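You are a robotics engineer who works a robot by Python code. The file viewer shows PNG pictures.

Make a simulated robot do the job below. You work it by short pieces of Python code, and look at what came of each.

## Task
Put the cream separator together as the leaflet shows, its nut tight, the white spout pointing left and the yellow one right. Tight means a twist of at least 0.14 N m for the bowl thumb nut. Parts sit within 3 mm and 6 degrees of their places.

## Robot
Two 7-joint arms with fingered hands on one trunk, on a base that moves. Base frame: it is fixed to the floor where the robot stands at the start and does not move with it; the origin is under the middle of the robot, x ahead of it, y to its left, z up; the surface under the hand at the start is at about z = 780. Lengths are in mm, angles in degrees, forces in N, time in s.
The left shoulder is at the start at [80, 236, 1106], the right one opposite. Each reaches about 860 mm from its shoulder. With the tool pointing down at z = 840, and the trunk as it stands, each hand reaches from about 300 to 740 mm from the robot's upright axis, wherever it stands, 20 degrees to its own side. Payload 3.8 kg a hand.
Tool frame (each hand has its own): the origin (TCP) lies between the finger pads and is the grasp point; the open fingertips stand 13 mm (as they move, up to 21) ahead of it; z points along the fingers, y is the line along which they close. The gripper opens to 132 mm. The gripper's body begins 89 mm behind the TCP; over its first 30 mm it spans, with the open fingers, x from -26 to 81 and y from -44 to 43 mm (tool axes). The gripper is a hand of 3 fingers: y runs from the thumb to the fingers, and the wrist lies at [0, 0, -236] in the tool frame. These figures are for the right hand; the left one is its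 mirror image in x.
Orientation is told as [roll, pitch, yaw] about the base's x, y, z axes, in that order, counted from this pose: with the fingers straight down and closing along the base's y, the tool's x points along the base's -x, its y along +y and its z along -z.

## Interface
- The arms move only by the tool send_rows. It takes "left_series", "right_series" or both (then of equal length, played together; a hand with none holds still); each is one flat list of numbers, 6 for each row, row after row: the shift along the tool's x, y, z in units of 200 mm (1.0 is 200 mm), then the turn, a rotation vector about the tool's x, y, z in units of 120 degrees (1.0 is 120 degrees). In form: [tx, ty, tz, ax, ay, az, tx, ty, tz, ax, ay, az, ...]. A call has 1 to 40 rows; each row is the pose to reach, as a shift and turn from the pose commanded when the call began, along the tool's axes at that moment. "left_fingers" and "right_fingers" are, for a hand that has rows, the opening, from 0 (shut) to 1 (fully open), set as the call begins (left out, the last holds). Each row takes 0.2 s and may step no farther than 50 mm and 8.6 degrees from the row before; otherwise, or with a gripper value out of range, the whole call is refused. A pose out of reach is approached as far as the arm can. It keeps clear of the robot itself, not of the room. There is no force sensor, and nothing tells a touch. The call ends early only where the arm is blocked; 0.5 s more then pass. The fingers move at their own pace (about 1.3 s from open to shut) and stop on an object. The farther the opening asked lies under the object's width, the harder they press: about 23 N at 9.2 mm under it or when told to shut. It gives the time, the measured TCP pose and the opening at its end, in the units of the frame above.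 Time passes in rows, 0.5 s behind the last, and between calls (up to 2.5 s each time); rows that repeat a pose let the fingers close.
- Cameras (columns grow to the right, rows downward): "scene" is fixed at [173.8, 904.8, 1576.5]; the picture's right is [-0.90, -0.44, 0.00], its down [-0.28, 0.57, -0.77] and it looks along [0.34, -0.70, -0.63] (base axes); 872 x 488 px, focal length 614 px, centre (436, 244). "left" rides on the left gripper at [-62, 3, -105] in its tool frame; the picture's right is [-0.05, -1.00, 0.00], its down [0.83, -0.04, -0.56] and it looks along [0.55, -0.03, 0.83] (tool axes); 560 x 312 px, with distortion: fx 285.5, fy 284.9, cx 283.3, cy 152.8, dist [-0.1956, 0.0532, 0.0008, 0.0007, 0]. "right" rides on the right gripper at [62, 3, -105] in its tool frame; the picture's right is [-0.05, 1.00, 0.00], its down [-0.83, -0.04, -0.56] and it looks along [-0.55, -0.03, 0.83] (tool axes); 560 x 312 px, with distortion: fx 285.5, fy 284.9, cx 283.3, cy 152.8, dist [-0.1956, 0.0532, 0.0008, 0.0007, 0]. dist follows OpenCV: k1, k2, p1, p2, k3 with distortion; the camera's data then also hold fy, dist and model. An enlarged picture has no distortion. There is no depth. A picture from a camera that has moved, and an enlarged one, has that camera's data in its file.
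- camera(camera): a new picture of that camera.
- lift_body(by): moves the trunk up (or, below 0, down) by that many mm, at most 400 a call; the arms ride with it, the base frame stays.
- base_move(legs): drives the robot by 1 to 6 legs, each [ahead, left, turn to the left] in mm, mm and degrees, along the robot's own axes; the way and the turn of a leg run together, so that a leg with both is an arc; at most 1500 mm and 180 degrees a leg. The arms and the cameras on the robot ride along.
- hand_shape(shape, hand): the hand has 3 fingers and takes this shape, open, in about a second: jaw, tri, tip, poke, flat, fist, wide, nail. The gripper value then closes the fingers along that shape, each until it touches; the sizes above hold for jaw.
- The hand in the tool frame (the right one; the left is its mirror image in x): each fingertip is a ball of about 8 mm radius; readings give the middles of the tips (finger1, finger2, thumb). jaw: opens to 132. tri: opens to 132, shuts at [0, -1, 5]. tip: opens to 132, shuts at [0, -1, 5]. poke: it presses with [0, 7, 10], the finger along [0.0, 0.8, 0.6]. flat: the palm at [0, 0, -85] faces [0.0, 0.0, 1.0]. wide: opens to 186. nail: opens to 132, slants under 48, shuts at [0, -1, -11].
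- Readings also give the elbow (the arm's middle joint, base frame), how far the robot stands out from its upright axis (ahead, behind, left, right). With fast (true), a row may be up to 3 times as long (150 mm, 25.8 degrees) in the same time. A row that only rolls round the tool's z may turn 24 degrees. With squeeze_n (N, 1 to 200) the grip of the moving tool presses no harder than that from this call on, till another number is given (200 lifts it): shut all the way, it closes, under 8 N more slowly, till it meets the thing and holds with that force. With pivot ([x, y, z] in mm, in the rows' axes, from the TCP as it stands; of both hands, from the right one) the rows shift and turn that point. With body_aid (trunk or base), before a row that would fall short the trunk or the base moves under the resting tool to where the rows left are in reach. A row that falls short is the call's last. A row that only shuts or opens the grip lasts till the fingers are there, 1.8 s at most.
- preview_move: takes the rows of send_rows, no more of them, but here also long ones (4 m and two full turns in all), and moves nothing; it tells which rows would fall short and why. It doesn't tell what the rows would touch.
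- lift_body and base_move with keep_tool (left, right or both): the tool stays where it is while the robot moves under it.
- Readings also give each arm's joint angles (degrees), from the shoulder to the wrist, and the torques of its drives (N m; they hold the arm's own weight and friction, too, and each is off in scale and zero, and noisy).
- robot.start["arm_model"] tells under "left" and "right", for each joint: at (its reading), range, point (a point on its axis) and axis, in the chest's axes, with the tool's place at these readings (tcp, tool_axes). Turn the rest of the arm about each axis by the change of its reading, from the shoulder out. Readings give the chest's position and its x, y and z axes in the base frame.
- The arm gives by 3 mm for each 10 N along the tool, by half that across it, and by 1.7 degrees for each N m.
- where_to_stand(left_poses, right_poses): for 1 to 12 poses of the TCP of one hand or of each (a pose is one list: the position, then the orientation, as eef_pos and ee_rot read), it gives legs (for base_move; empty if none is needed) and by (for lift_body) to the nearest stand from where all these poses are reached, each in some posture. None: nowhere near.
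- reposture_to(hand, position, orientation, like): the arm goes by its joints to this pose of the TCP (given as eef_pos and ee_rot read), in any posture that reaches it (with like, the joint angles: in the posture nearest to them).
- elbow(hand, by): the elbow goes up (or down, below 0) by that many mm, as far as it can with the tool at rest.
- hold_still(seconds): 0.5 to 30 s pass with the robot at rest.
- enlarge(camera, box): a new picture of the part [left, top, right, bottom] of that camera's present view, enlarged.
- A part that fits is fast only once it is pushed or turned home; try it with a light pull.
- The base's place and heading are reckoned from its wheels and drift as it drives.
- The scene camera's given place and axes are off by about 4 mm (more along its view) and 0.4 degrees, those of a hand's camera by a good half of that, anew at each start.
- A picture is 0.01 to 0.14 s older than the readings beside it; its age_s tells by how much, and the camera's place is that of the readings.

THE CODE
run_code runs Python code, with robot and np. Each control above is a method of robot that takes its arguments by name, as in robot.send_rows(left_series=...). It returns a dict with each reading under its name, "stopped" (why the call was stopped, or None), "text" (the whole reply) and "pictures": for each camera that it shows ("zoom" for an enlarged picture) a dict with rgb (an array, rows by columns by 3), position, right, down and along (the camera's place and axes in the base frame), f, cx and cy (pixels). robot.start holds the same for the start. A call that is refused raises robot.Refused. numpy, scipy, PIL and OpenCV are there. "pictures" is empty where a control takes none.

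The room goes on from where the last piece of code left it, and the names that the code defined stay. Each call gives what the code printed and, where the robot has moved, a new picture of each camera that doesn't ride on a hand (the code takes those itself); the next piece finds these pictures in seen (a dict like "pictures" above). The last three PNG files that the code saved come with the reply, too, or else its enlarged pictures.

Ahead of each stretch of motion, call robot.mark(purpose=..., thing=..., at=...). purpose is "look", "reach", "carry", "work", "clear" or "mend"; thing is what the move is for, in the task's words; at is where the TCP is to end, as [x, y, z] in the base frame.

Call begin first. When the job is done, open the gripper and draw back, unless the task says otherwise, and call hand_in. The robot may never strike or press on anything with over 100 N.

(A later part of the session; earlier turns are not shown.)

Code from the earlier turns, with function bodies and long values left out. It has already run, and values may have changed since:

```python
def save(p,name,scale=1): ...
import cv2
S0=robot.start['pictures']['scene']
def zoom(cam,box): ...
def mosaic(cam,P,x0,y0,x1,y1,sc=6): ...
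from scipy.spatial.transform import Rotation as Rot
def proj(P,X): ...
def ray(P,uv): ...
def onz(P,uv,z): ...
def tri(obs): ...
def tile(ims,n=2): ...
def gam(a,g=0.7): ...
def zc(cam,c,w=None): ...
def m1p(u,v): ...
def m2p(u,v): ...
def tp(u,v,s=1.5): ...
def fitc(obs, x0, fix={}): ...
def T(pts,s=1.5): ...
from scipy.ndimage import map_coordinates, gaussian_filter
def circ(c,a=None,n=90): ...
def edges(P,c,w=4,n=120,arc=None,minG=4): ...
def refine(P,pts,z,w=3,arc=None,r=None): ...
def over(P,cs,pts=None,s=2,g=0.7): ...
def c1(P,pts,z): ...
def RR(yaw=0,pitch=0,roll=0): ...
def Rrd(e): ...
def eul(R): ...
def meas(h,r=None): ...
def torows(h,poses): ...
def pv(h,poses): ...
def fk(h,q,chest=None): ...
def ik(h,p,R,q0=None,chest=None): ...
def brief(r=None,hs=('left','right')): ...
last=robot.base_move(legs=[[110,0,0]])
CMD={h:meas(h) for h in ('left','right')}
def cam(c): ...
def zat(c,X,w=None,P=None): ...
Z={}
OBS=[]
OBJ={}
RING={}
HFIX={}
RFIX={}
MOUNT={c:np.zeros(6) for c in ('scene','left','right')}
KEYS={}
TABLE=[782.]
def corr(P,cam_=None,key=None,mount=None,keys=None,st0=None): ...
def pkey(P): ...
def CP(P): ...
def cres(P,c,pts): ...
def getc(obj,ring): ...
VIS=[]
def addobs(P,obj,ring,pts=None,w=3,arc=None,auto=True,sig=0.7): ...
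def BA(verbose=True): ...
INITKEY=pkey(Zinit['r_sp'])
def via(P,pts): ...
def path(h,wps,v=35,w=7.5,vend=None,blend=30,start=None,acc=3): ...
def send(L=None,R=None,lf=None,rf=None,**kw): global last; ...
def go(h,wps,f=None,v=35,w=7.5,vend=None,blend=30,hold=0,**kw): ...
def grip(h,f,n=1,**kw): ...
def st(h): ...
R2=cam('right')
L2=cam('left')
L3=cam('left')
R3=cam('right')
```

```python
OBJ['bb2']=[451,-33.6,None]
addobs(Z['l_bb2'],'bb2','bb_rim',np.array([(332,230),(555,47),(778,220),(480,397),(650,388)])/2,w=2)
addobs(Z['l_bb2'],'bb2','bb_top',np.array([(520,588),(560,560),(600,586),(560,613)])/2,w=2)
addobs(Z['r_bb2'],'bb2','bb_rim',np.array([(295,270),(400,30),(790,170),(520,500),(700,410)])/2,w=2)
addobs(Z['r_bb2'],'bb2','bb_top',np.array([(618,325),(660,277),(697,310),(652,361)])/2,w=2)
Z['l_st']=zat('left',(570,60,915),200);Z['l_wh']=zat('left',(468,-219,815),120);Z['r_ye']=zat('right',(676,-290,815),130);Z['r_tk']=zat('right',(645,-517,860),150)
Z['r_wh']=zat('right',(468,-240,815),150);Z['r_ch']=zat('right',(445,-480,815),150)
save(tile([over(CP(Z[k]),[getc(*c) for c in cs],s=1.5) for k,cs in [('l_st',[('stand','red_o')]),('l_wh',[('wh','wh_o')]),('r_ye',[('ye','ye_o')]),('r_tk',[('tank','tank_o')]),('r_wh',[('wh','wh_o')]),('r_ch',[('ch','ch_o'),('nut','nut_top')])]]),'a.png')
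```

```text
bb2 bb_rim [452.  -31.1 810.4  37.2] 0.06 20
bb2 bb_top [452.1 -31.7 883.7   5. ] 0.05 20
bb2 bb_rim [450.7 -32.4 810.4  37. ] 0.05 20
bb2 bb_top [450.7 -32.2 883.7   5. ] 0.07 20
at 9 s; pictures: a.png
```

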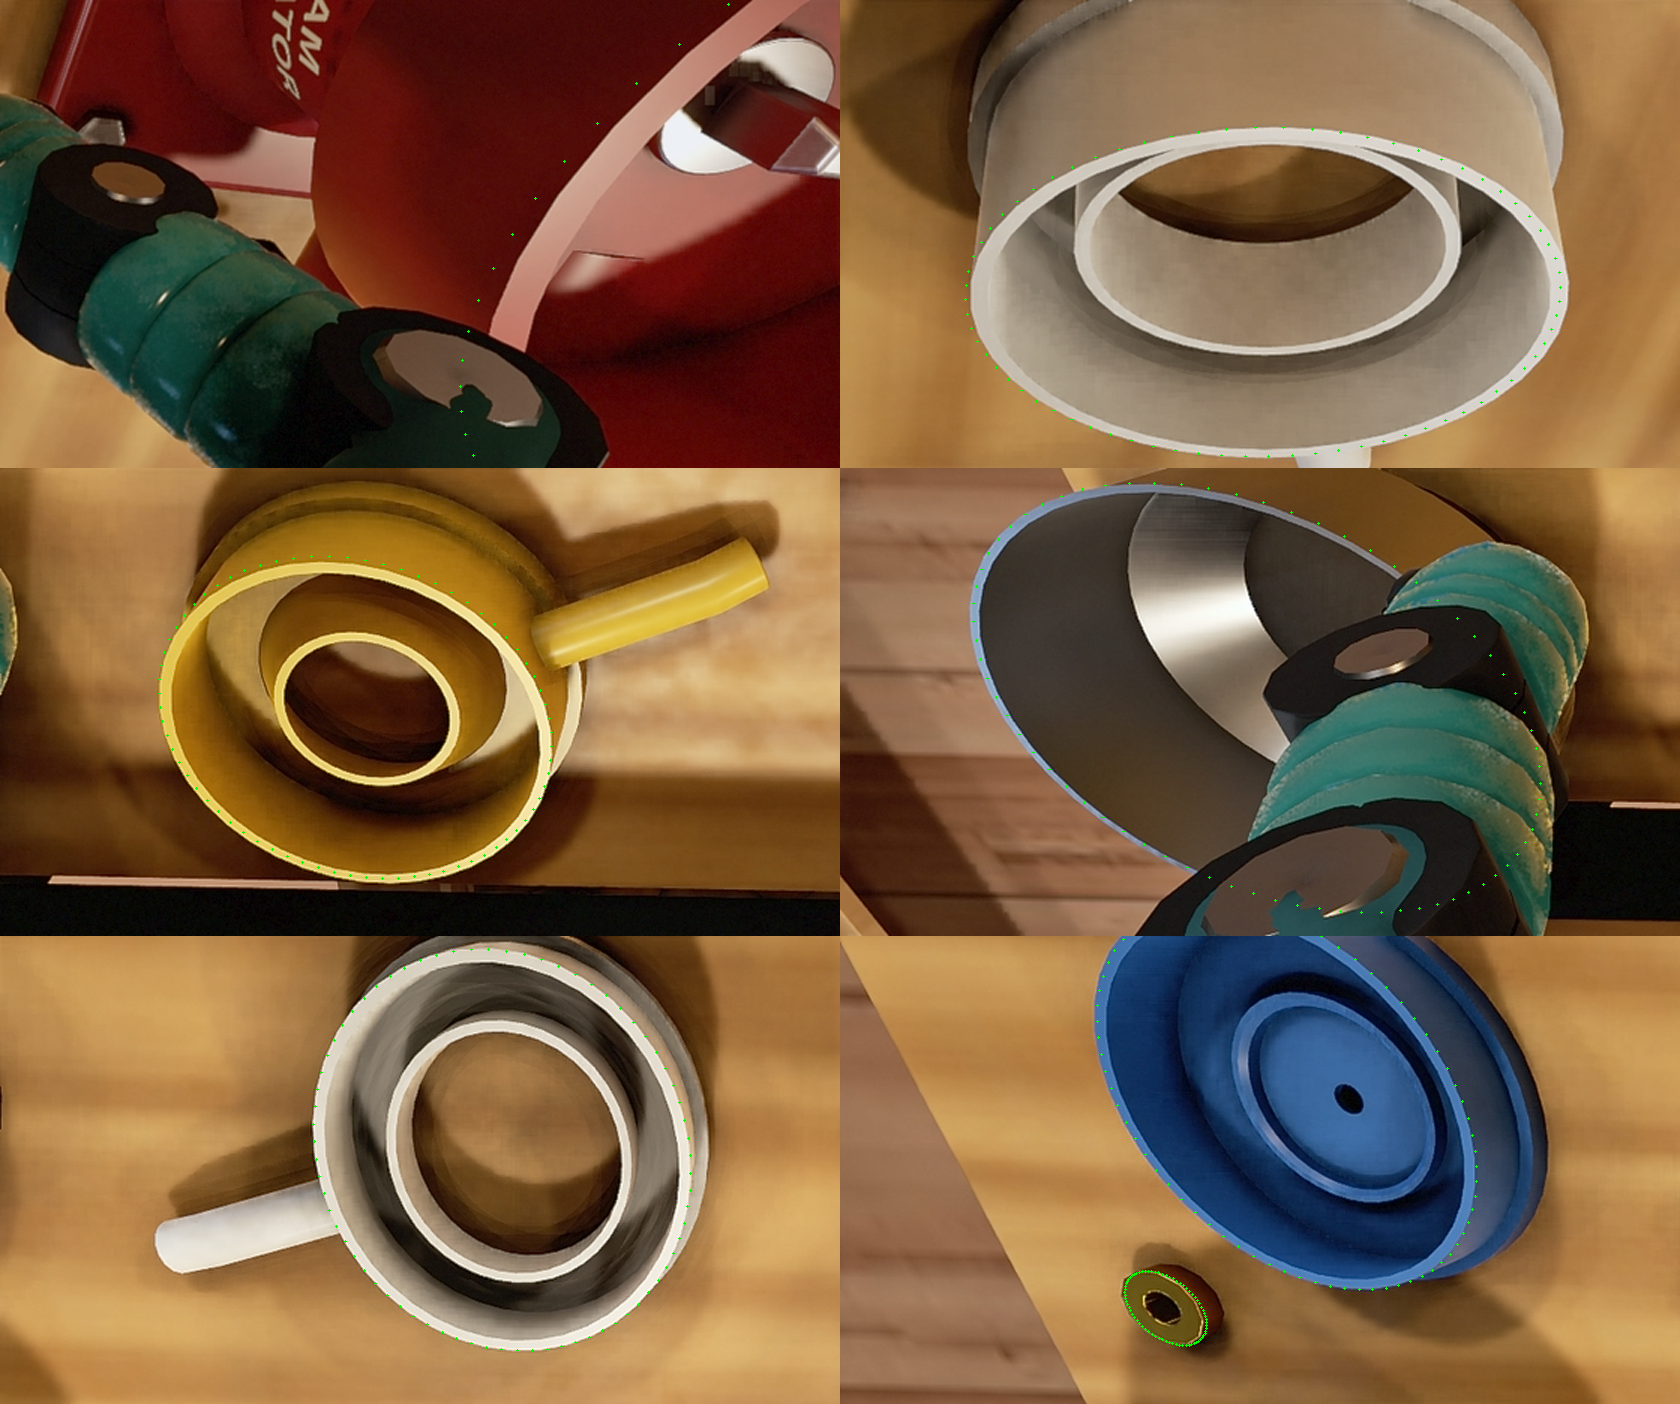

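```python
import inspect
addobs(Z['l_st'],'stand','red_o',T([(490,330),(513,268),(553,196),(608,130),(670,67),(742,5)]),auto=False,sig=2)
addobs(Z['l_wh'],'wh','wh_o',T([(970,300),(1280,127),(1567,290),(1250,457)]),w=2)
addobs(Z['r_ye'],'ye','ye_o',T([(160,700),(320,561),(553,750),(390,884)]),w=2)
addobs(Z['r_tk'],'tank','tank_o',T([(971,620),(1000,540),(1120,485),(1300,522),(1400,570),(1050,770),(1180,868)]),auto=False,sig=1.5)
addobs(Z['r_wh'],'wh','wh_o',T([(313,1130),(480,949),(692,1160),(525,1351)]),w=2)
addobs(Z['r_ch'],'ch','ch_o',T([(1094,1015),(1180,1200),(1380,1290),(1475,1170),(1400,1015)]),w=2)
KS=[.8,.8,.8,.06,.06,.06]
def BA(verbose=True):
    objs=sorted({o['obj'] for o in OBS});rings=sorted({o['ring'] for o in OBS});keys=sorted({o['key'] for o in OBS if o['key']})
    idx={};x=[]
    def add(n,v): idx[n]=slice(len(x),len(x)+len(v));x.extend(v)
    for c in MOUNT: add(('m',c),list(MOUNT[c]))
    for k in keys: add(('k',k),list(KEYS.get(k,np.zeros(6))))
    add('t',[TABLE[0]])
    for o in objs: add(('o',o),[v for v in OBJ[o] if v is not None])
    for r in rings: add(('r',r),list(RING[r]))
    x=np.array(x,float)
    def blk(x,o):
        P=corr(o['P'],o['cam'],o['key'],{o['cam']:x[idx[('m',o['cam'])]]},{o['key']:x[idx[('k',o['key'])]]} if o['key'] else {})
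        ob=x[idx[('o',o['obj'])]];rg=x[idx[('r',o['ring'])]]
        z=(ob[2] if len(ob)>2 else x[idx['t']][0])+rg[0]
        return cres(P,np.array([ob[0],ob[1],z,rg[1]]),o['pts'])/o['sig']*min(1,np.sqrt(8/len(o['pts'])))
    pm=x.copy();ps=np.full(len(x),200.)
    pm[idx[('m','scene')]]=0;ps[idx[('m','scene')]]=[4,4,6,.35,.35,.35]
    for c in('left','right'): pm[idx[('m',c)]]=0;ps[idx[('m',c)]]=[1.6,1.6,2.2,.18,.18,.18]
    for k in keys: pm[idx[('k',k)]]=0;ps[idx[('k',k)]]=[3,3,.8,.07,.07,.3] if k==INITKEY else KS
    for r in rings:
        if r in HFIX: pm[idx[('r',r)].start]=HFIX[r][0];ps[idx[('r',r)].start]=HFIX[r][1]
        if r in RFIX: pm[idx[('r',r)].start+1]=RFIX[r][0];ps[idx[('r',r)].start+1]=RFIX[r][1]
    for it in range(5):
        Hh=np.diag(1/ps**2);g=(x-pm)/ps**2;rs=[]
        for o in OBS:
            ii=np.concatenate([np.arange(len(x))[idx[n]] for n in [('m',o['cam']),'t',('o',o['obj']),('r',o['ring'])]+([('k',o['key'])] if o['key'] else [])])
            r0=blk(x,o);J=np.zeros((len(r0),len(ii)))
            for j,i in enumerate(ii):
                xx=x.copy();xx[i]+=1e-3;J[:,j]=(blk(xx,o)-r0)/1e-3
            wt=1/np.sqrt(1+(r0/1.5)**2) if it>0 else np.ones(len(r0))
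            Hh[np.ix_(ii,ii)]+=J.T@(J*wt[:,None]);g[ii]+=J.T@(wt*r0);rs.append(np.sqrt(np.mean(r0**2)))
        dx=np.linalg.solve(Hh,-g);x=x+dx
        if it>0 and np.abs(dx).max()<0.05:break
    sd=np.sqrt(np.diag(np.linalg.inv(Hh)))
    for c in MOUNT: MOUNT[c]=x[idx[('m',c)]]
    for k in keys: KEYS[k]=x[idx[('k',k)]]
    TABLE[0]=x[idx['t']][0]
    for o in objs:
        v=list(x[idx[('o',o)]]);OBJ[o]=v+[None]*(3-len(v))
    for r in rings: RING[r]=list(x[idx[('r',r)]])
    f=lambda a:' '.join('%.2f'%v for v in a)
    if verbose:
        for c in MOUNT: print('mount',c,f(MOUNT[c]),'| sd',f(sd[idx[('m',c)]]))
        print('table %.1f sd %.1f'%(TABLE[0],sd[idx['t']][0]))
        for o in objs:
            if verbose is True or o in verbose: print(' obj',o,f(x[idx[('o',o)]]),'| sd',f(sd[idx[('o',o)]]))
        for r in rings:
            if verbose is True or r in verbose: print(' ring',r,f(RING[r]),'| sd',f(sd[idx[('r',r)]]))
        for k in keys[:0]+[k for k in dict.fromkeys(o['key'] for o in OBS) if k][-3:]: print(' key',k[0],f(k[1:]),':',f(KEYS[k]))
        print('bad:',[(o['cam'],o['obj'],o['ring'],round(float(r),1)) for o,r in zip(OBS,rs) if r>1.2])
OBS[:]=[o for o in OBS if not(o['ring']=='nut_top' and o['cam']=='scene')]
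BA()
```

```text
wh wh_o [ 469.3 -219.5  823.    60.4] 0.05 20
ye ye_o [ 677.9 -312.7  831.4   59.2] 0.03 20
wh wh_o [ 467.8 -219.5  823.    60.3] 0.05 20
ch ch_o [ 424.7 -459.1  822.8   60.3] 0.07 20
mount scene -1.05 -2.30 -1.46 -0.41 -0.04 0.02 | sd 2.00 1.81 4.17 0.06 0.09 0.09
mount left -1.27 1.19 3.85 0.01 -0.06 -0.01 | sd 0.75 1.01 1.29 0.06 0.08 0.10
mount right 0.96 1.73 0.63 -0.01 -0.09 -0.00 | sd 1.20 1.11 1.45 0.06 0.08 0.10
table 780.0 sd 2.2
 obj bb 443.47 62.87 | sd 0.74 0.73
 obj bb2 450.68 -30.82 | sd 0.78 0.88
 obj bd 472.68 401.40 | sd 0.95 1.54
 obj ch 425.03 -456.43 | sd 1.31 2.49
 obj d1 484.11 263.15 | sd 0.82 1.08
 obj d2 566.91 391.29 | sd 1.05 1.52
 obj hood 574.28 480.60 | sd 1.28 1.95
 obj nut 496.00 -569.47 | sd 61.27 127.92
 obj stand 599.64 61.75 | sd 0.95 0.80
 obj tank 645.89 -515.85 | sd 1.79 3.00
 obj wh 467.80 -217.65 | sd 0.96 1.49
 obj ye 682.55 -313.59 | sd 1.92 2.04
 ring bb_rim 31.09 37.01 | sd 0.47 0.16
 ring bb_top 104.34 4.96 | sd 0.62 0.03
 ring bd_foot 0.27 28.92 | sd 0.33 0.14
 ring bd_hole 31.47 7.77 | sd 0.38 0.06
 ring bd_top 31.42 12.50 | sd 0.37 0.07
 ring ch_foot 0.09 64.51 | sd 0.28 0.35
 ring ch_o 43.63 60.07 | sd 0.44 0.28
 ring d_foot 0.57 29.02 | sd 0.32 0.14
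 ring d_top 25.12 12.53 | sd 0.37 0.08
 ring hood_foot -0.00 33.67 | sd 0.30 0.51
 ring hood_top 64.62 18.09 | sd 1.02 0.11
 ring nut_top 9.42 15.02 | sd 140.94 4.39
 ring red_o 140.17 60.07 | sd 0.72 0.26
 ring tank_o 98.52 103.69 | sd 1.14 0.56
 ring wh_o 43.91 60.08 | sd 0.42 0.27
 ring ye_o 44.40 60.04 | sd 1.71 0.36
 key right 385.50 -131.40 1271.90 : 0.53 0.28 -0.13 0.06 -0.02 -0.01
 key left 507.40 143.30 1091.00 : -0.26 0.08 0.19 0.01 -0.01 -0.00
 key left 441.60 124.50 1018.00 : -0.21 -0.28 -0.45 -0.01 -0.01 -0.00
bad: [('left', 'bd', 'bd_foot', 2.6), ('scene', 'ch', 'ch_foot', 2.1)]
at 9 s; pictures: none, as the robot has not moved
```

```python
def RT(yaw,tilt,tdir=None):
    # tool yawed, then leaned by tilt so that the fingers point toward azimuth tdir
    tdir=yaw if tdir is None else tdir
    ax=np.array([np.sin(np.radians(tdir)),-np.cos(np.radians(tdir)),0])
    return Rot.from_rotvec(ax*np.radians(tilt)).as_matrix()@RR(yaw)
Rw=RT(80,22);print(Rw[:,2]*100)
pr=path('right',[((560,-200,1030),Rw)])
print(pv('right',pr));print(ik('right',np.array([560,-200,1030.]),Rw))
pl=path('left',[((450.7,-30.8,915),RR(90)),((450.7,-30.8,865),RR(90))],v=25,blend=15,vend=4)
pl=[CMD['left']]*5+pl
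print(len(pr),len(pl));print(np.array([p for p,_ in pl]))
```

```text
[  6.5  36.9 -92.7]
every row is in reach
right fingertips at the last pose, as now bent (base frame): [[485.0, -196.0, 1021.0], [488.0, -174.0, 1030.0], [633.0, -211.0, 1027.0]]
(array([  92.7,   82.6,  -39.7,  112. ,  113.3,  -89.5, -112.8]), np.float64(0.0044830832641504755))
14 15
[[443.6  61.5 915. ]
 [443.6  61.5 915. ]
 [443.6  61.5 915. ]
 [443.6  61.5 915. ]
 [443.6  61.5 915. ]
 [444.   56.3 915. ]
 [445.   43.3 915. ]
 [446.6  22.4 915. ]
 [448.5  -1.8 915. ]
 [450.1 -23.2 913.6]
 [450.7 -30.8 898.7]
 [450.7 -30.8 884.6]
 [450.7 -30.8 874.3]
 [450.7 -30.8 867.8]
 [450.7 -30.8 865. ]]
at 9 s; pictures: scene
```

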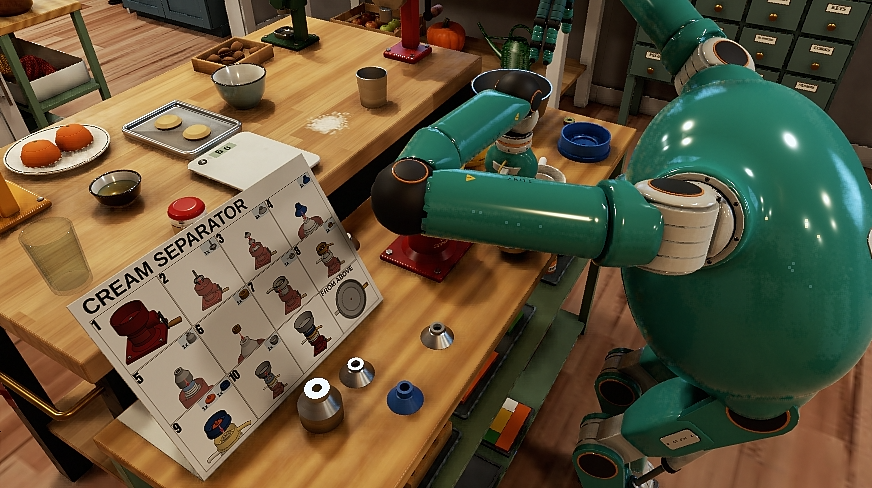

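```python
robot.mark(purpose='reach',thing='bowl base',at=[450.7,-30.8,865])
send(L=pl,R=pr);st('left');st('right')
L4=cam('left');R4=cam('right')
save(tile([gam(L4),gam(R4)],1),'a.png',2)
```

```text
t 11.8 left [449.1 -30.9 863.5] [ 0.  -0.1 89.9] err [-1.6 -0.1 -1.5] [ 0.1 -0.  -0.1] w 46.1 tips [[-11.4, 31.6, 4.9], [11.8, 30.7, 5.3], [0.1, -31.9, 3.9]]
    q [109.7, 33.6, -74.5, 116.0, -90.8, 89.3, 105.7] tq [13.67, 2.8, 8.34, 0.38, 0.07, -0.14, -0.06] chest [135.1, -0.0, 1099.5]
t 11.8 right [ 559.8 -200.  1029.4] [ -0.3 -22.2  80.2] err [-0.2  0.  -0.6] [ 0.1 -0.3  0.1] w 131.9 tips [[11.2, 74.3, 4.8], [-12.4, 74.0, 5.3], [0.5, -75.2, 3.9]]
    q [98.7, 85.9, -48.9, 112.3, 115.8, -85.0, -115.2] tq [11.1, 6.18, 5.68, -2.1, 0.13, 0.47, 0.07] chest [135.1, -0.0, 1099.5]
at 12 s; pictures: scene, a.png
```

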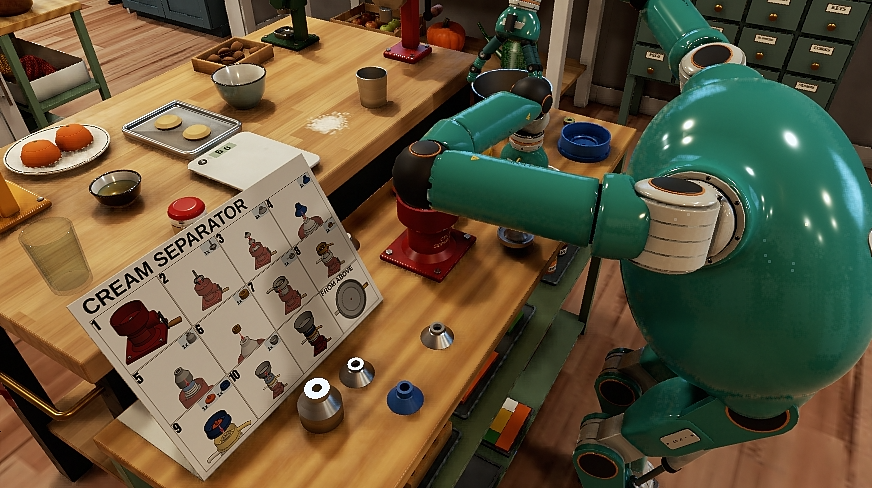

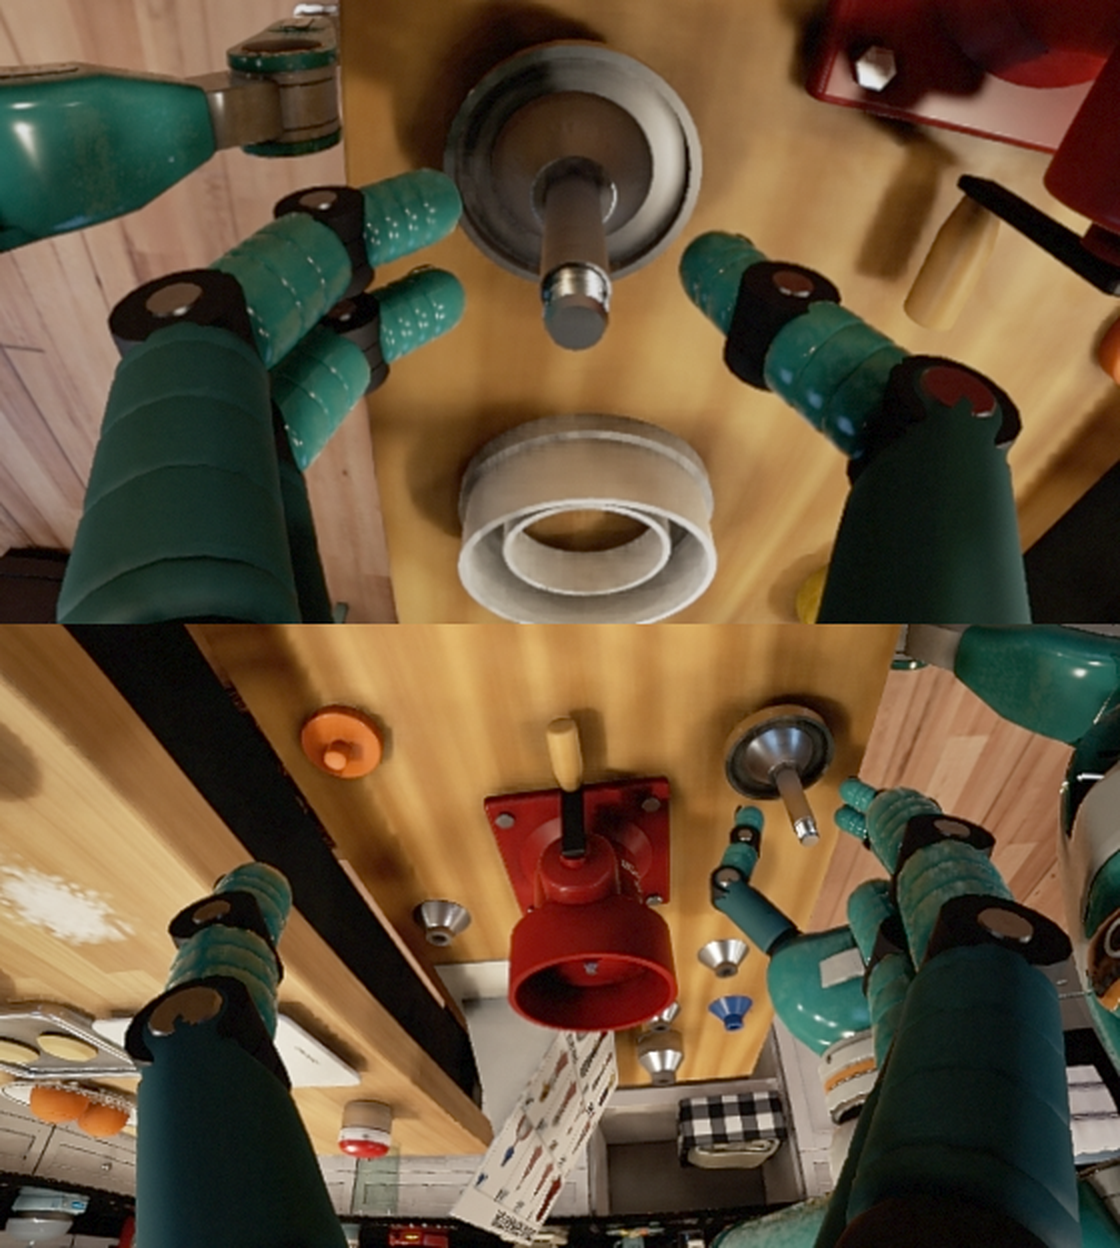

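```python
def zo(c,obj,ring,margin=1.25,P=None):
    P=P or (S0 if c=='scene' else cam(c));P['cam']=c
    pp=proj(CP(P),circ(getc(obj,ring)));W,H=(872,488) if c=='scene' else (560,312)
    w=max(np.ptp(pp[:,0])*margin,np.ptp(pp[:,1])*margin*W/H,W/6);w=min(w,W)
    z=zc(c,(pp.max(0)+pp.min(0))/2,w);z['cam']=c;return z
def auto(c,obj,rings,w=8,arc=None,z=None,margin=1.25):
    rings=[rings] if isinstance(rings,str) else rings
    z=z or zo(c,obj,rings[0],margin);Es=[]
    for rg in rings:
        Pc=CP(z);c0=getc(obj,rg)
        # coarse search of the shift that puts the circle on the strongest edges
        im=gaussian_filter(z['rgb'].astype(float),(1,1,0));gy,gx=np.gradient(im,axis=(0,1))
        a=np.linspace(0,2*np.pi,90,endpoint=False) if arc is None else np.radians(np.linspace(arc[0],arc[1],90))
        p=proj(Pc,circ(c0,a));t=proj(Pc,circ(c0,a+1e-3))-p;t/=np.linalg.norm(t,axis=1,keepdims=True)
        best=(-1,0,0)
        for du in range(-w,w+1):
            for dv in range(-w,w+1):
                u=np.round(p[:,0]+du-.5).astype(int);v=np.round(p[:,1]+dv-.5).astype(int)
                m=(u>0)&(v>0)&(u<im.shape[1])&(v<im.shape[0])
                g=np.linalg.norm(gx[v[m],u[m]]*t[m,1:2]-gy[v[m],u[m]]*t[m,0:1],axis=1)
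                s=np.sqrt(g).sum()
                if s>best[0]:best=(s,du,dv)
        Es.append(addobs(z,obj,rg,p[::6]+best[1:],w=2,arc=arc))
    im=over(CP(z),[],np.vstack(Es),s=1 if c=='scene' else 1.5);VIS.append(im);return z
def show(n=2,name='a.png'):
    save(tile(VIS,n),name);VIS.clear()
auto('left','bb2','bb_rim',w=12);auto('left','bb2','bb_top',w=25);auto('left','wh','wh_o')
auto('right','bb2',['bb_rim']);auto('right','bb2',['bb_top']);auto('right','stand','red_o');auto('right','d1',['d_top'])
OBJ['d3']=[750,110,None]
X=onz(corr(R4,'right'),[(220,313-156+0)],805)
X=onz(corr(R4,'right'),[(440/2,(936-624)/2)],805)[0];print(X);OBJ['d3']=[X[0],X[1],None]
auto('right','d3',['d_top','d_foot'],w=10,margin=3)
show();BA(['bb2','stand','d3','d1'])
```

```text
bb2 bb_rim [451.2 -31.5 811.1  37.3] 0.05 20
bb2 bb_top [451.3 -31.8 884.4   5. ] 0.03 20
wh wh_o [ 468.3 -220.2  823.9   60.6] 0.09 20
bb2 bb_rim [451.9 -32.3 811.1  36.9] 0.14 20
bb2 bb_top [447.9 -35.9 884.4   4.8] 0.04 12
stand red_o [595.8  55.7 920.2  59.6] 0.06 20
d1 d_top [480.6 256.5 805.1  12.4] 0.03 20
[749.7 114.7 805. ]
d3 d_top [752.3 118.5 805.1  12.4] 0.03 20
d3 d_foot [752.3 118.4 780.6  29.1] 0.11 20
mount scene -0.73 -3.46 -5.60 -0.51 -0.06 -0.03 | sd 1.89 1.60 3.57 0.05 0.09 0.08
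mount left -1.47 0.76 4.13 0.07 -0.09 -0.04 | sd 0.65 0.88 1.11 0.05 0.07 0.09
mount right 1.24 2.75 -0.93 0.08 -0.25 0.20 | sd 0.82 1.01 1.33 0.05 0.07 0.08
table 779.2 sd 1.6
 obj bb2 450.58 -30.07 | sd 0.58 0.57
 obj d1 483.55 264.02 | sd 0.69 0.96
 obj d3 757.58 120.10 | sd 1.03 0.92
 obj stand 599.78 62.24 | sd 0.63 0.60
 key left 441.60 124.50 1018.00 : 0.05 -0.08 -0.15 -0.04 -0.00 -0.03
 key left 447.80 31.10 969.30 : -0.36 0.51 -0.57 0.04 -0.02 -0.01
 key right 538.80 -299.70 1103.20 : 0.48 -1.49 2.91 0.02 0.08 -0.19
bad: [('left', 'bd', 'bd_foot', 2.7), ('scene', 'ch', 'ch_foot', 2.3), ('right', 'd1', 'd_foot', 2.0), ('right', 'bb2', 'bb_rim', 2.0), ('right', 'bb2', 'bb_top', 2.7), ('right', 'stand', 'red_o', 2.2)]
at 12 s; pictures: a.png
```

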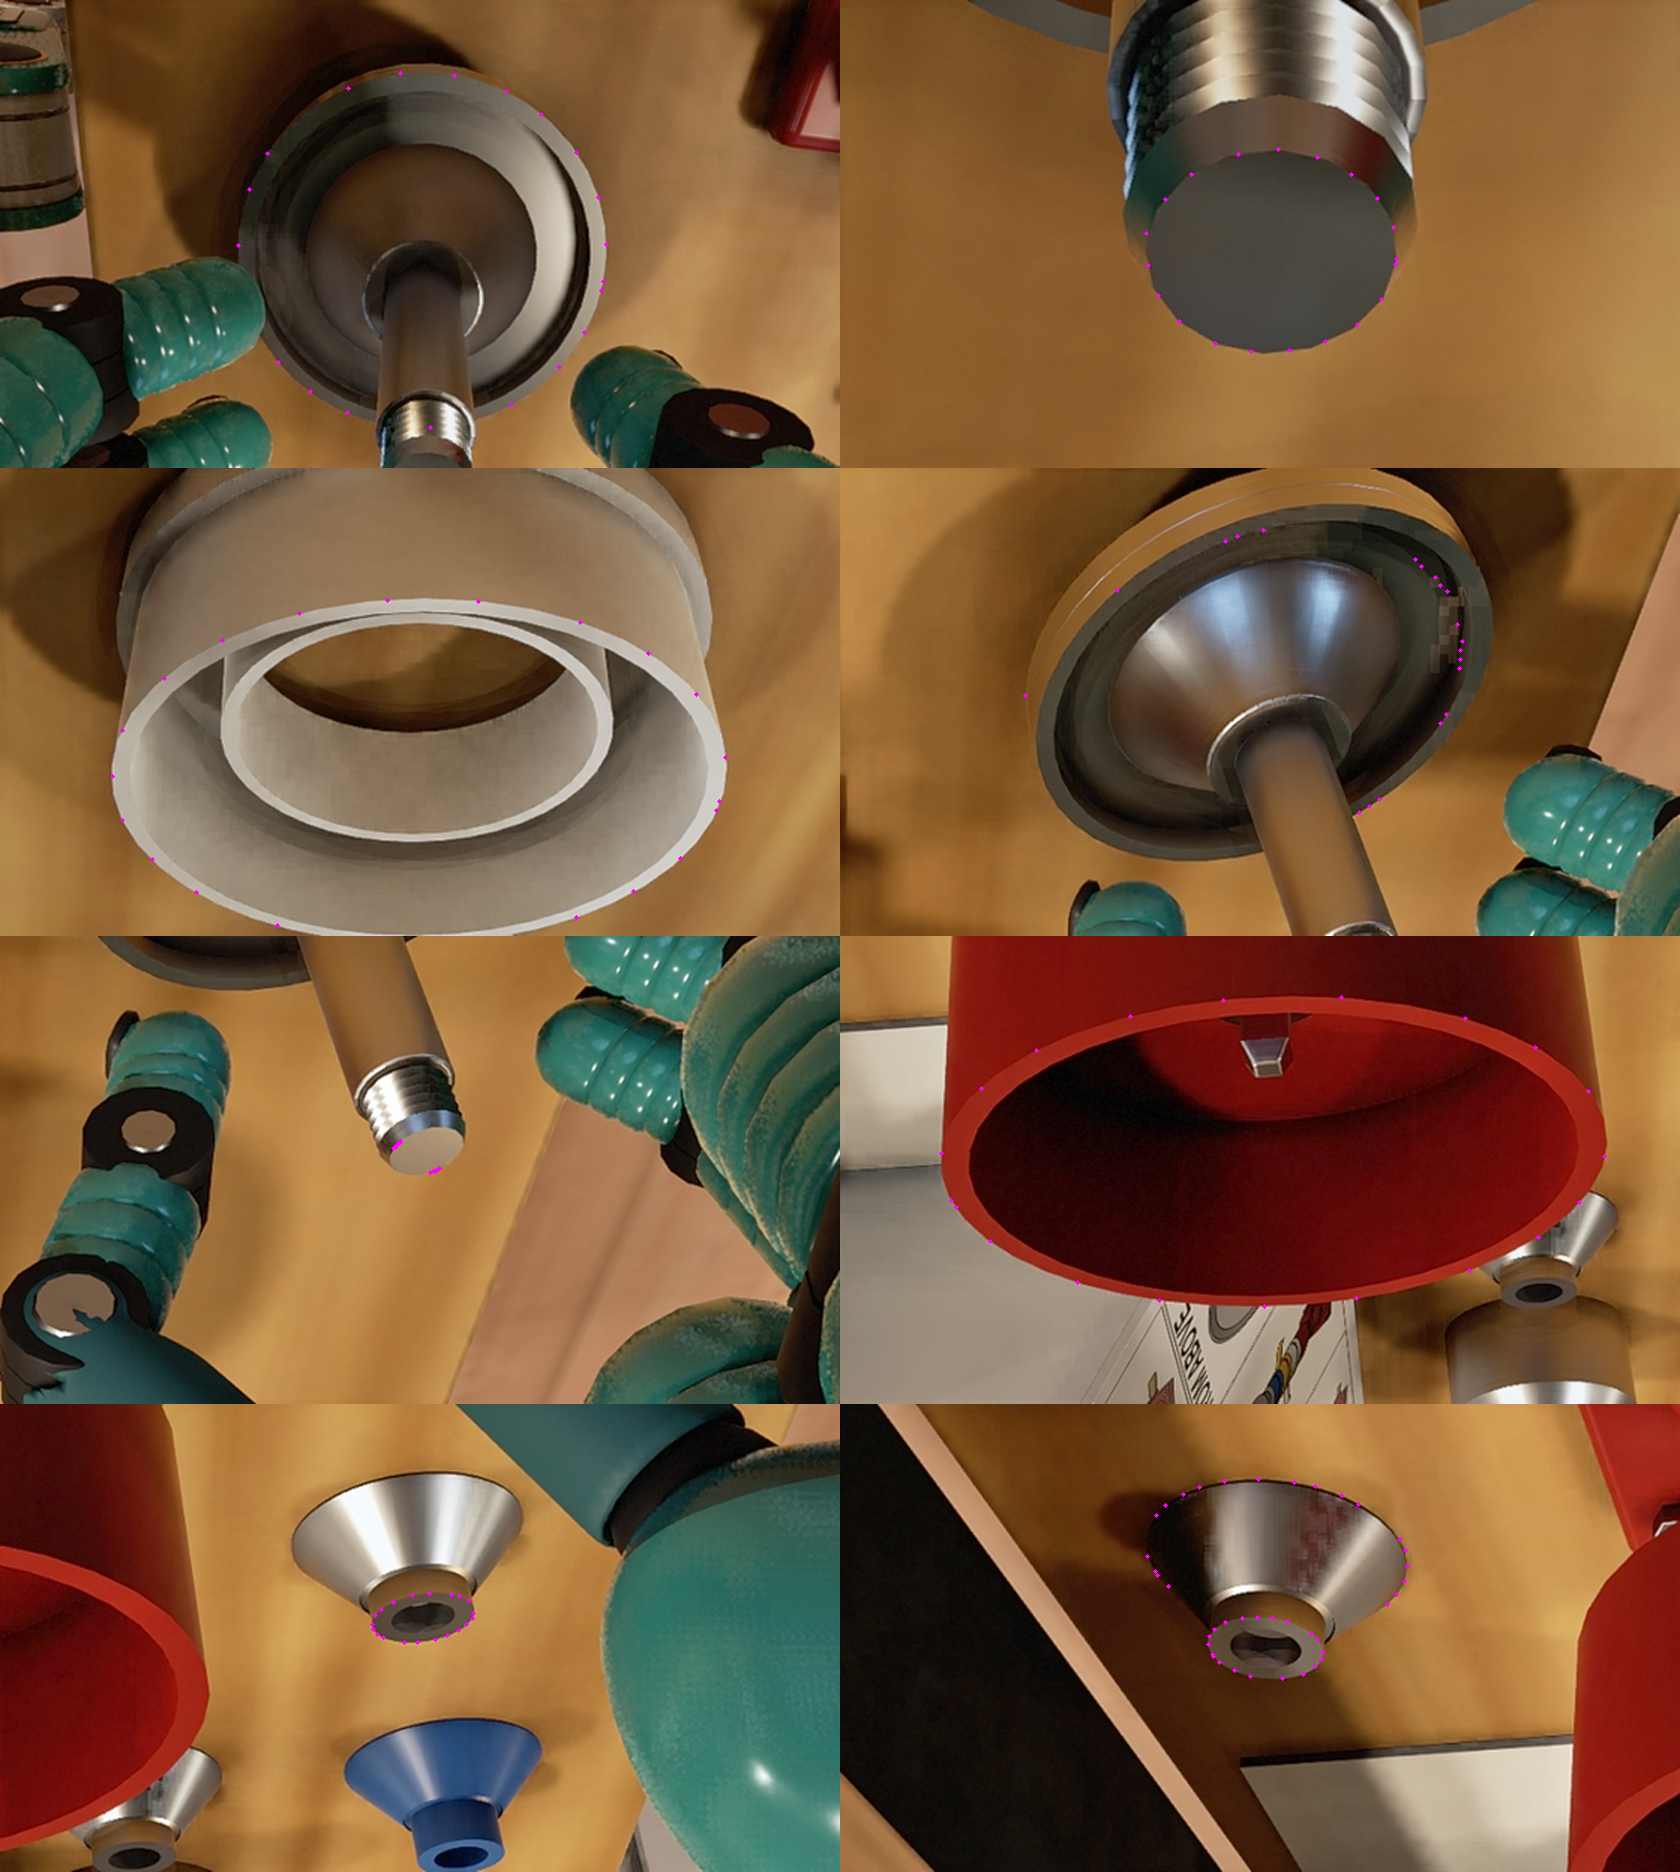

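```python
kR=pkey(dict(R4,cam='right'))
oo={o['ring']:o for o in OBS if o['key']==kR and o['obj']=='bb2'}
def rezoom(P):
    c=P['cam'];P0=S0 if c=='scene' else cam(c)
    W,H=(872,488) if c=='scene' else (560,312)
    return P
z1=zo('right','bb2','bb_rim');z2=zo('right','bb2','bb_top')
def via2(Pn,Pold,pts): return proj(Pn,Pold['position']+1000*ray(Pold,pts))
addobs(z1,'bb2','bb_rim',via2(z1,oo['bb_rim']['P'],T([(1035,735),(1110,600),(1345,504),(1492,625),(1440,745),(1185,860)])),w=3)
addobs(z2,'bb2','bb_top',via2(z2,oo['bb_top']['P'],T([(387,1155),(427,1126),(465,1143),(425,1174)])),w=2)
BA()
```

```text
bb2 bb_rim [447.2 -33.3 811.   37.4] 0.07 20
bb2 bb_top [447.3 -32.5 884.5   5. ] 0.05 20
mount scene -1.52 -1.58 -4.57 -0.43 -0.01 0.03 | sd 1.87 1.59 3.55 0.05 0.08 0.08
mount left -1.43 0.50 5.76 0.02 -0.05 0.02 | sd 0.65 0.88 1.10 0.05 0.07 0.09
mount right -1.20 1.73 1.42 -0.02 -0.13 0.04 | sd 0.81 1.01 1.33 0.05 0.07 0.08
table 777.2 sd 1.6
 obj bb 443.29 61.92 | sd 0.58 0.57
 obj bb2 450.47 -32.22 | sd 0.57 0.57
 obj bd 472.81 401.81 | sd 0.85 1.33
 obj ch 424.43 -459.73 | sd 1.01 1.70
 obj d1 484.20 262.94 | sd 0.69 0.96
 obj d2 567.46 391.66 | sd 0.86 1.31
 obj d3 758.04 122.89 | sd 1.02 0.89
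 obj hood 574.92 481.39 | sd 1.12 1.68
 obj nut 494.30 -570.51 | sd 61.20 127.96
 obj stand 600.16 60.63 | sd 0.63 0.60
 obj tank 646.32 -519.68 | sd 1.36 2.23
 obj wh 467.51 -219.90 | sd 0.69 0.95
 obj ye 683.01 -316.31 | sd 1.59 1.45
 ring bb_rim 31.23 37.17 | sd 0.40 0.12
 ring bb_top 104.76 4.98 | sd 0.51 0.02
 ring bd_foot 0.24 29.05 | sd 0.33 0.12
 ring bd_hole 31.57 7.80 | sd 0.36 0.05
 ring bd_top 31.53 12.55 | sd 0.35 0.06
 ring ch_foot 0.10 64.81 | sd 0.28 0.30
 ring ch_o 43.83 60.34 | sd 0.42 0.22
 ring d_foot 0.58 29.21 | sd 0.31 0.11
 ring d_top 25.29 12.57 | sd 0.33 0.06
 ring hood_foot -0.00 33.83 | sd 0.30 0.50
 ring hood_top 64.96 18.17 | sd 1.01 0.09
 ring nut_top 12.58 14.99 | sd 140.92 4.39
 ring red_o 140.84 60.31 | sd 0.58 0.20
 ring tank_o 98.81 104.18 | sd 1.10 0.48
 ring wh_o 44.18 60.33 | sd 0.38 0.20
 ring ye_o 44.84 60.28 | sd 1.69 0.32
 key left 441.60 124.50 1018.00 : -0.25 -0.43 -0.20 -0.02 -0.00 -0.03
 key left 447.80 31.10 969.30 : -0.67 -0.44 -1.06 0.02 -0.01 0.02
 key right 538.80 -299.70 1103.20 : 1.06 0.83 0.10 0.03 -0.01 -0.03
bad: [('left', 'bd', 'bd_foot', 2.6), ('scene', 'ch', 'ch_foot', 2.1)]
at 12 s; pictures: 133_zoom.png, 135_zoom.png
```

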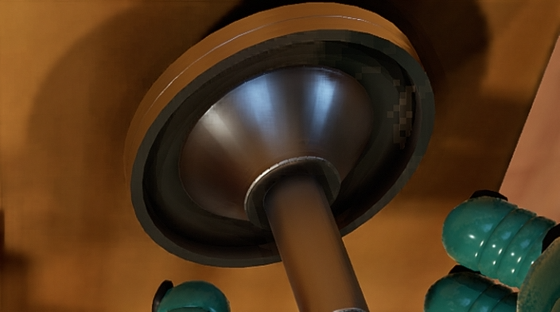

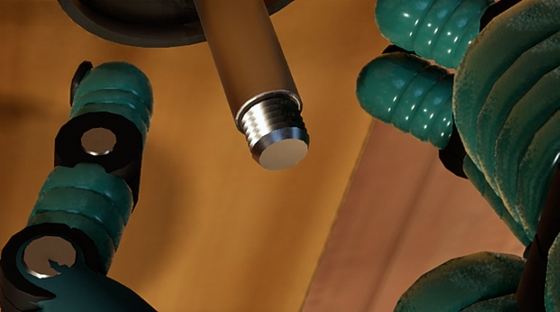

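```python
def tipsW(h,P=None):
    p,R=meas(h);return p+np.array(last[h+'_fingertips'])@R.T
def drawball(im,P,X,r,s,col):
    d=X-P['position'];D=np.linalg.norm(d);d=d/D
    u=np.cross(d,[0,0,1.]);u/=np.linalg.norm(u);v=np.cross(d,u);a=np.linspace(0,2*np.pi,60)
    rr=r*np.sqrt(1-(r/D)**2);c=X-d*r*r/D
    for q in proj(P,c+rr*(np.cos(a)[:,None]*u+np.sin(a)[:,None]*v)): cv2.circle(im,(int(q[0]*s),int(q[1]*s)),1,col,-1)
z=zc('left',(285,130),220);z['cam']='left'
im=cv2.resize(gam(z),None,fx=3,fy=3,interpolation=cv2.INTER_CUBIC)
p,R=meas('left');print(R.T@(z['position']-p))
for X in tipsW('left'):
    drawball(im,z,X,8,3,(255,0,0));drawball(im,corr(z),X,8,3,(255,255,0))
save(im,'a.png')
z=zc('right',(400,100),110);z['cam']='right'
im=cv2.resize(gam(z),None,fx=3,fy=3,interpolation=cv2.INTER_CUBIC)
for X in tipsW('left'):
    drawball(im,CP(z),X+KEYS[pkey(dict(L4,cam='left'))][:3],8,3,(255,255,0))
save(im,'b.png')
```

```text
[ -62.2    1.4 -105.7]
at 12 s; pictures: a.png, b.png
```

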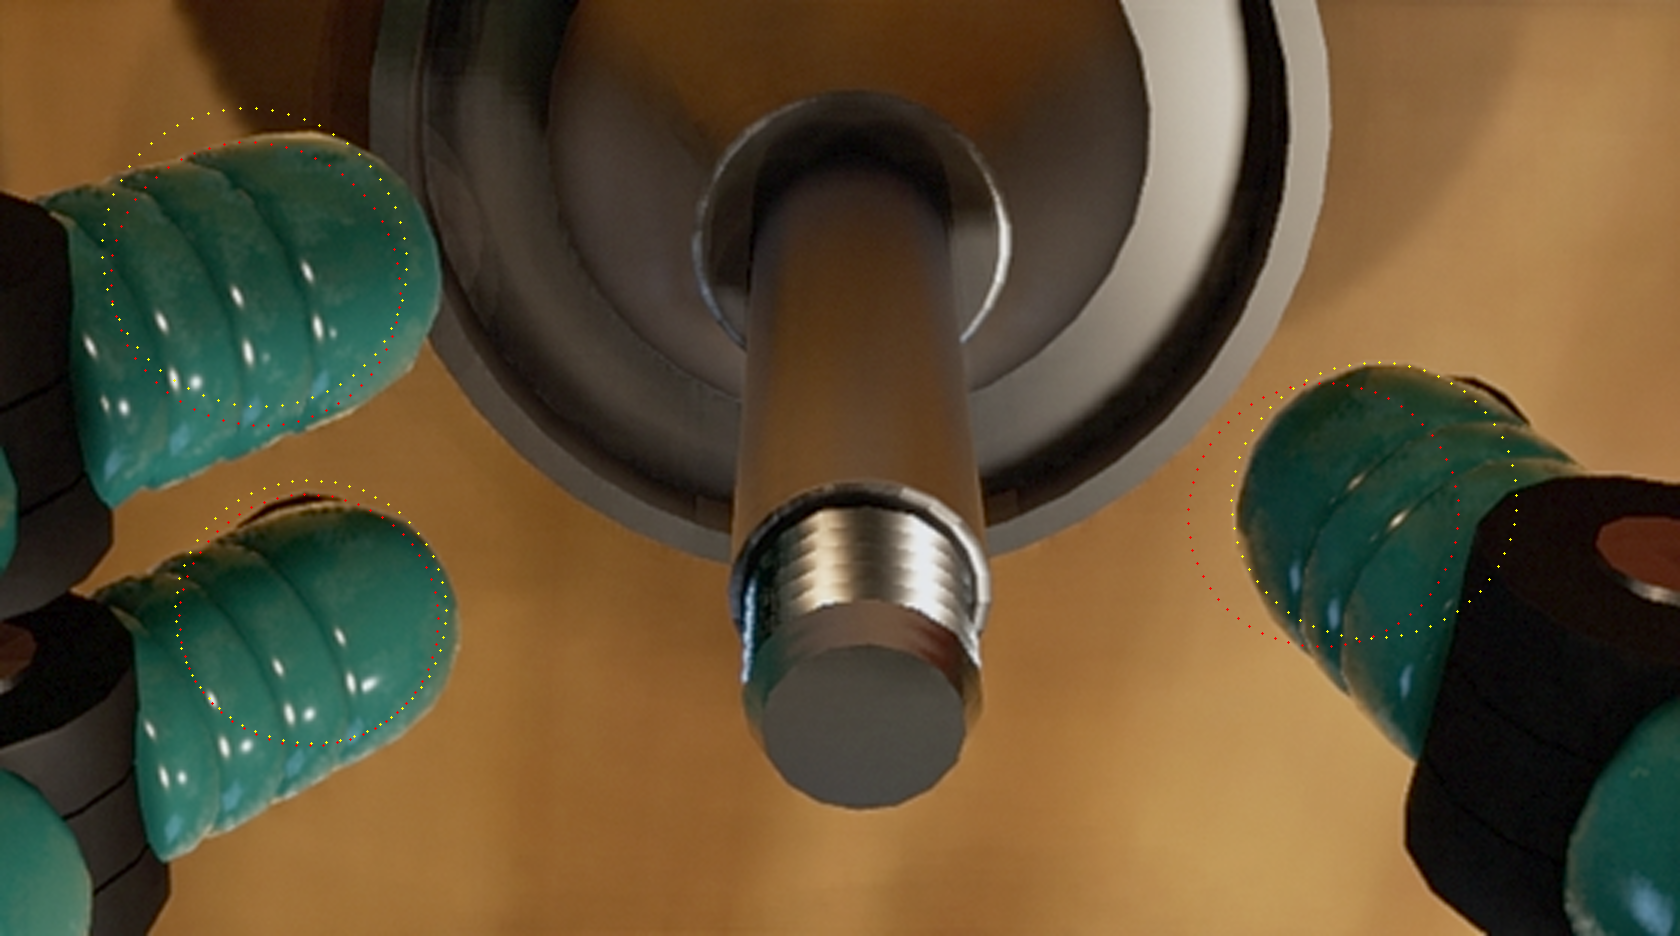

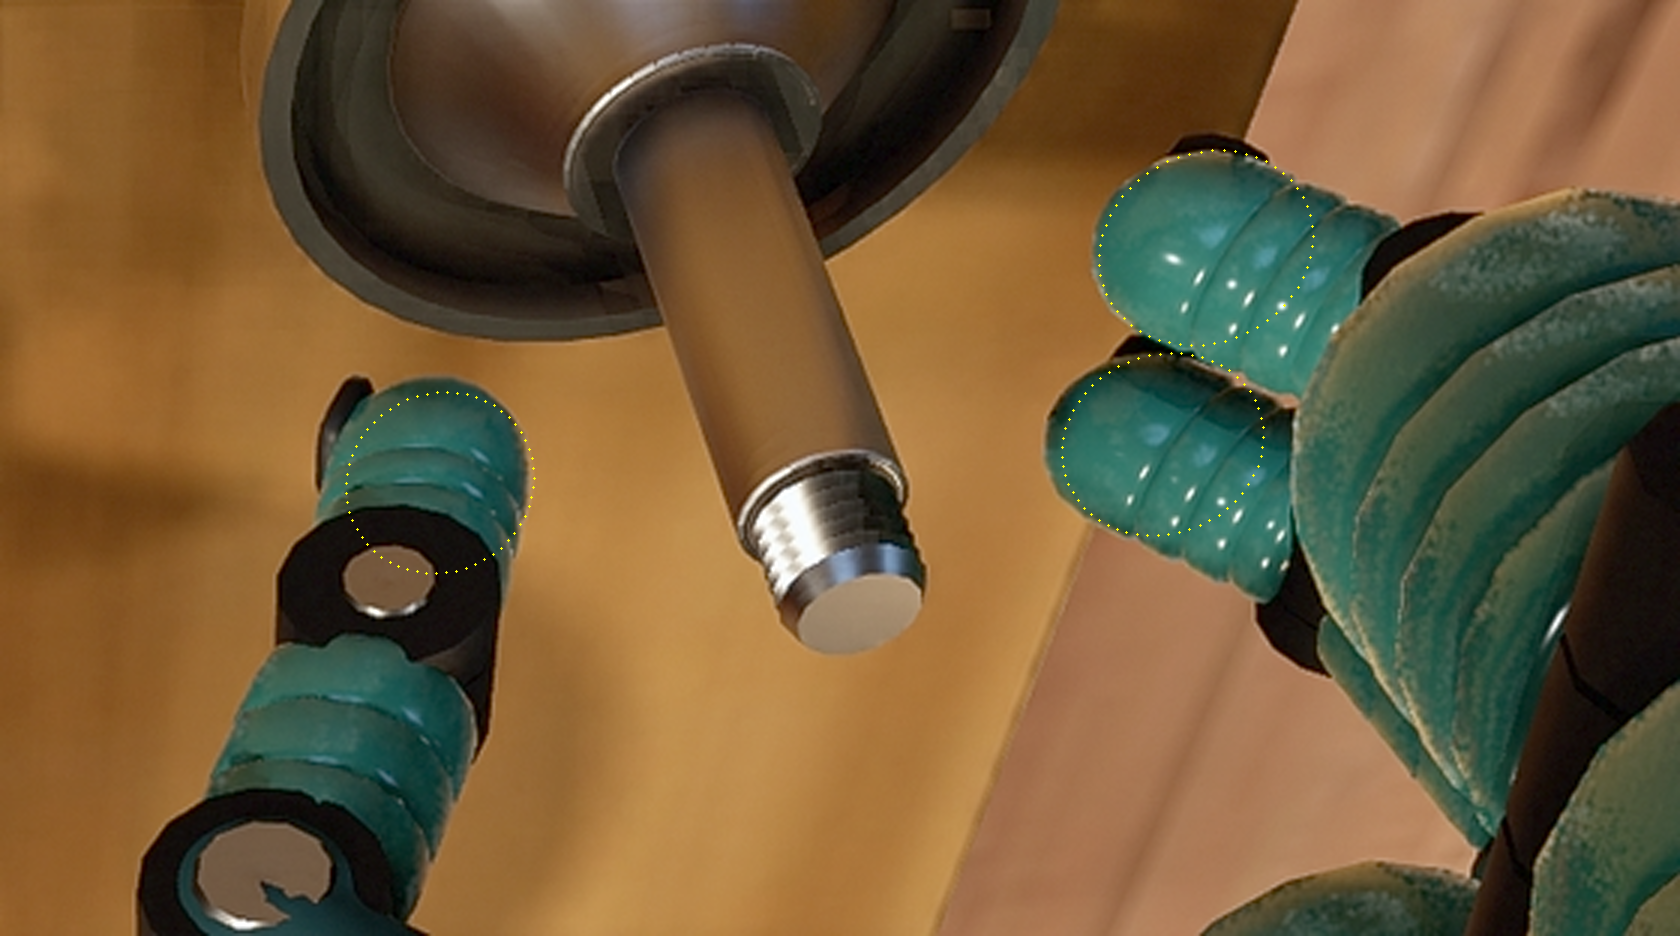

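```python
RFIX.update(red_o=(60,0.15),wh_o=(60,0.15),ch_o=(60,0.15),ye_o=(60,0.15))
p=CMD['left'][0]+[2.6,-0.9,0]
send(L=[(p,RR(90))]*6,lf=0.0,squeeze_n=18);st('left')
z=zc('left',(285,130),220);z['cam']='left';z2=zc('right',(400,90),130);z2['cam']='right'
save(tile([gam(z),gam(z2)],1),'a.png',2)
```

```text
t 13.5 left [453.6 -31.6 864.9] [-0.1  0.  89.9] err [ 0.3  0.1 -0.1] [-0.  -0.1 -0.1] w 4.8 tips [[-11.7, 11.5, 6.8], [11.7, 10.2, 6.0], [-0.4, -12.1, 4.4]]
    q [109.7, 33.7, -74.5, 115.5, -90.8, 89.3, 105.1] tq [14.24, 2.52, 8.48, -0.01, 0.28, -0.14, -0.13] chest [135.2, -0.0, 1099.5]
at 13 s; pictures: scene, a.png
```

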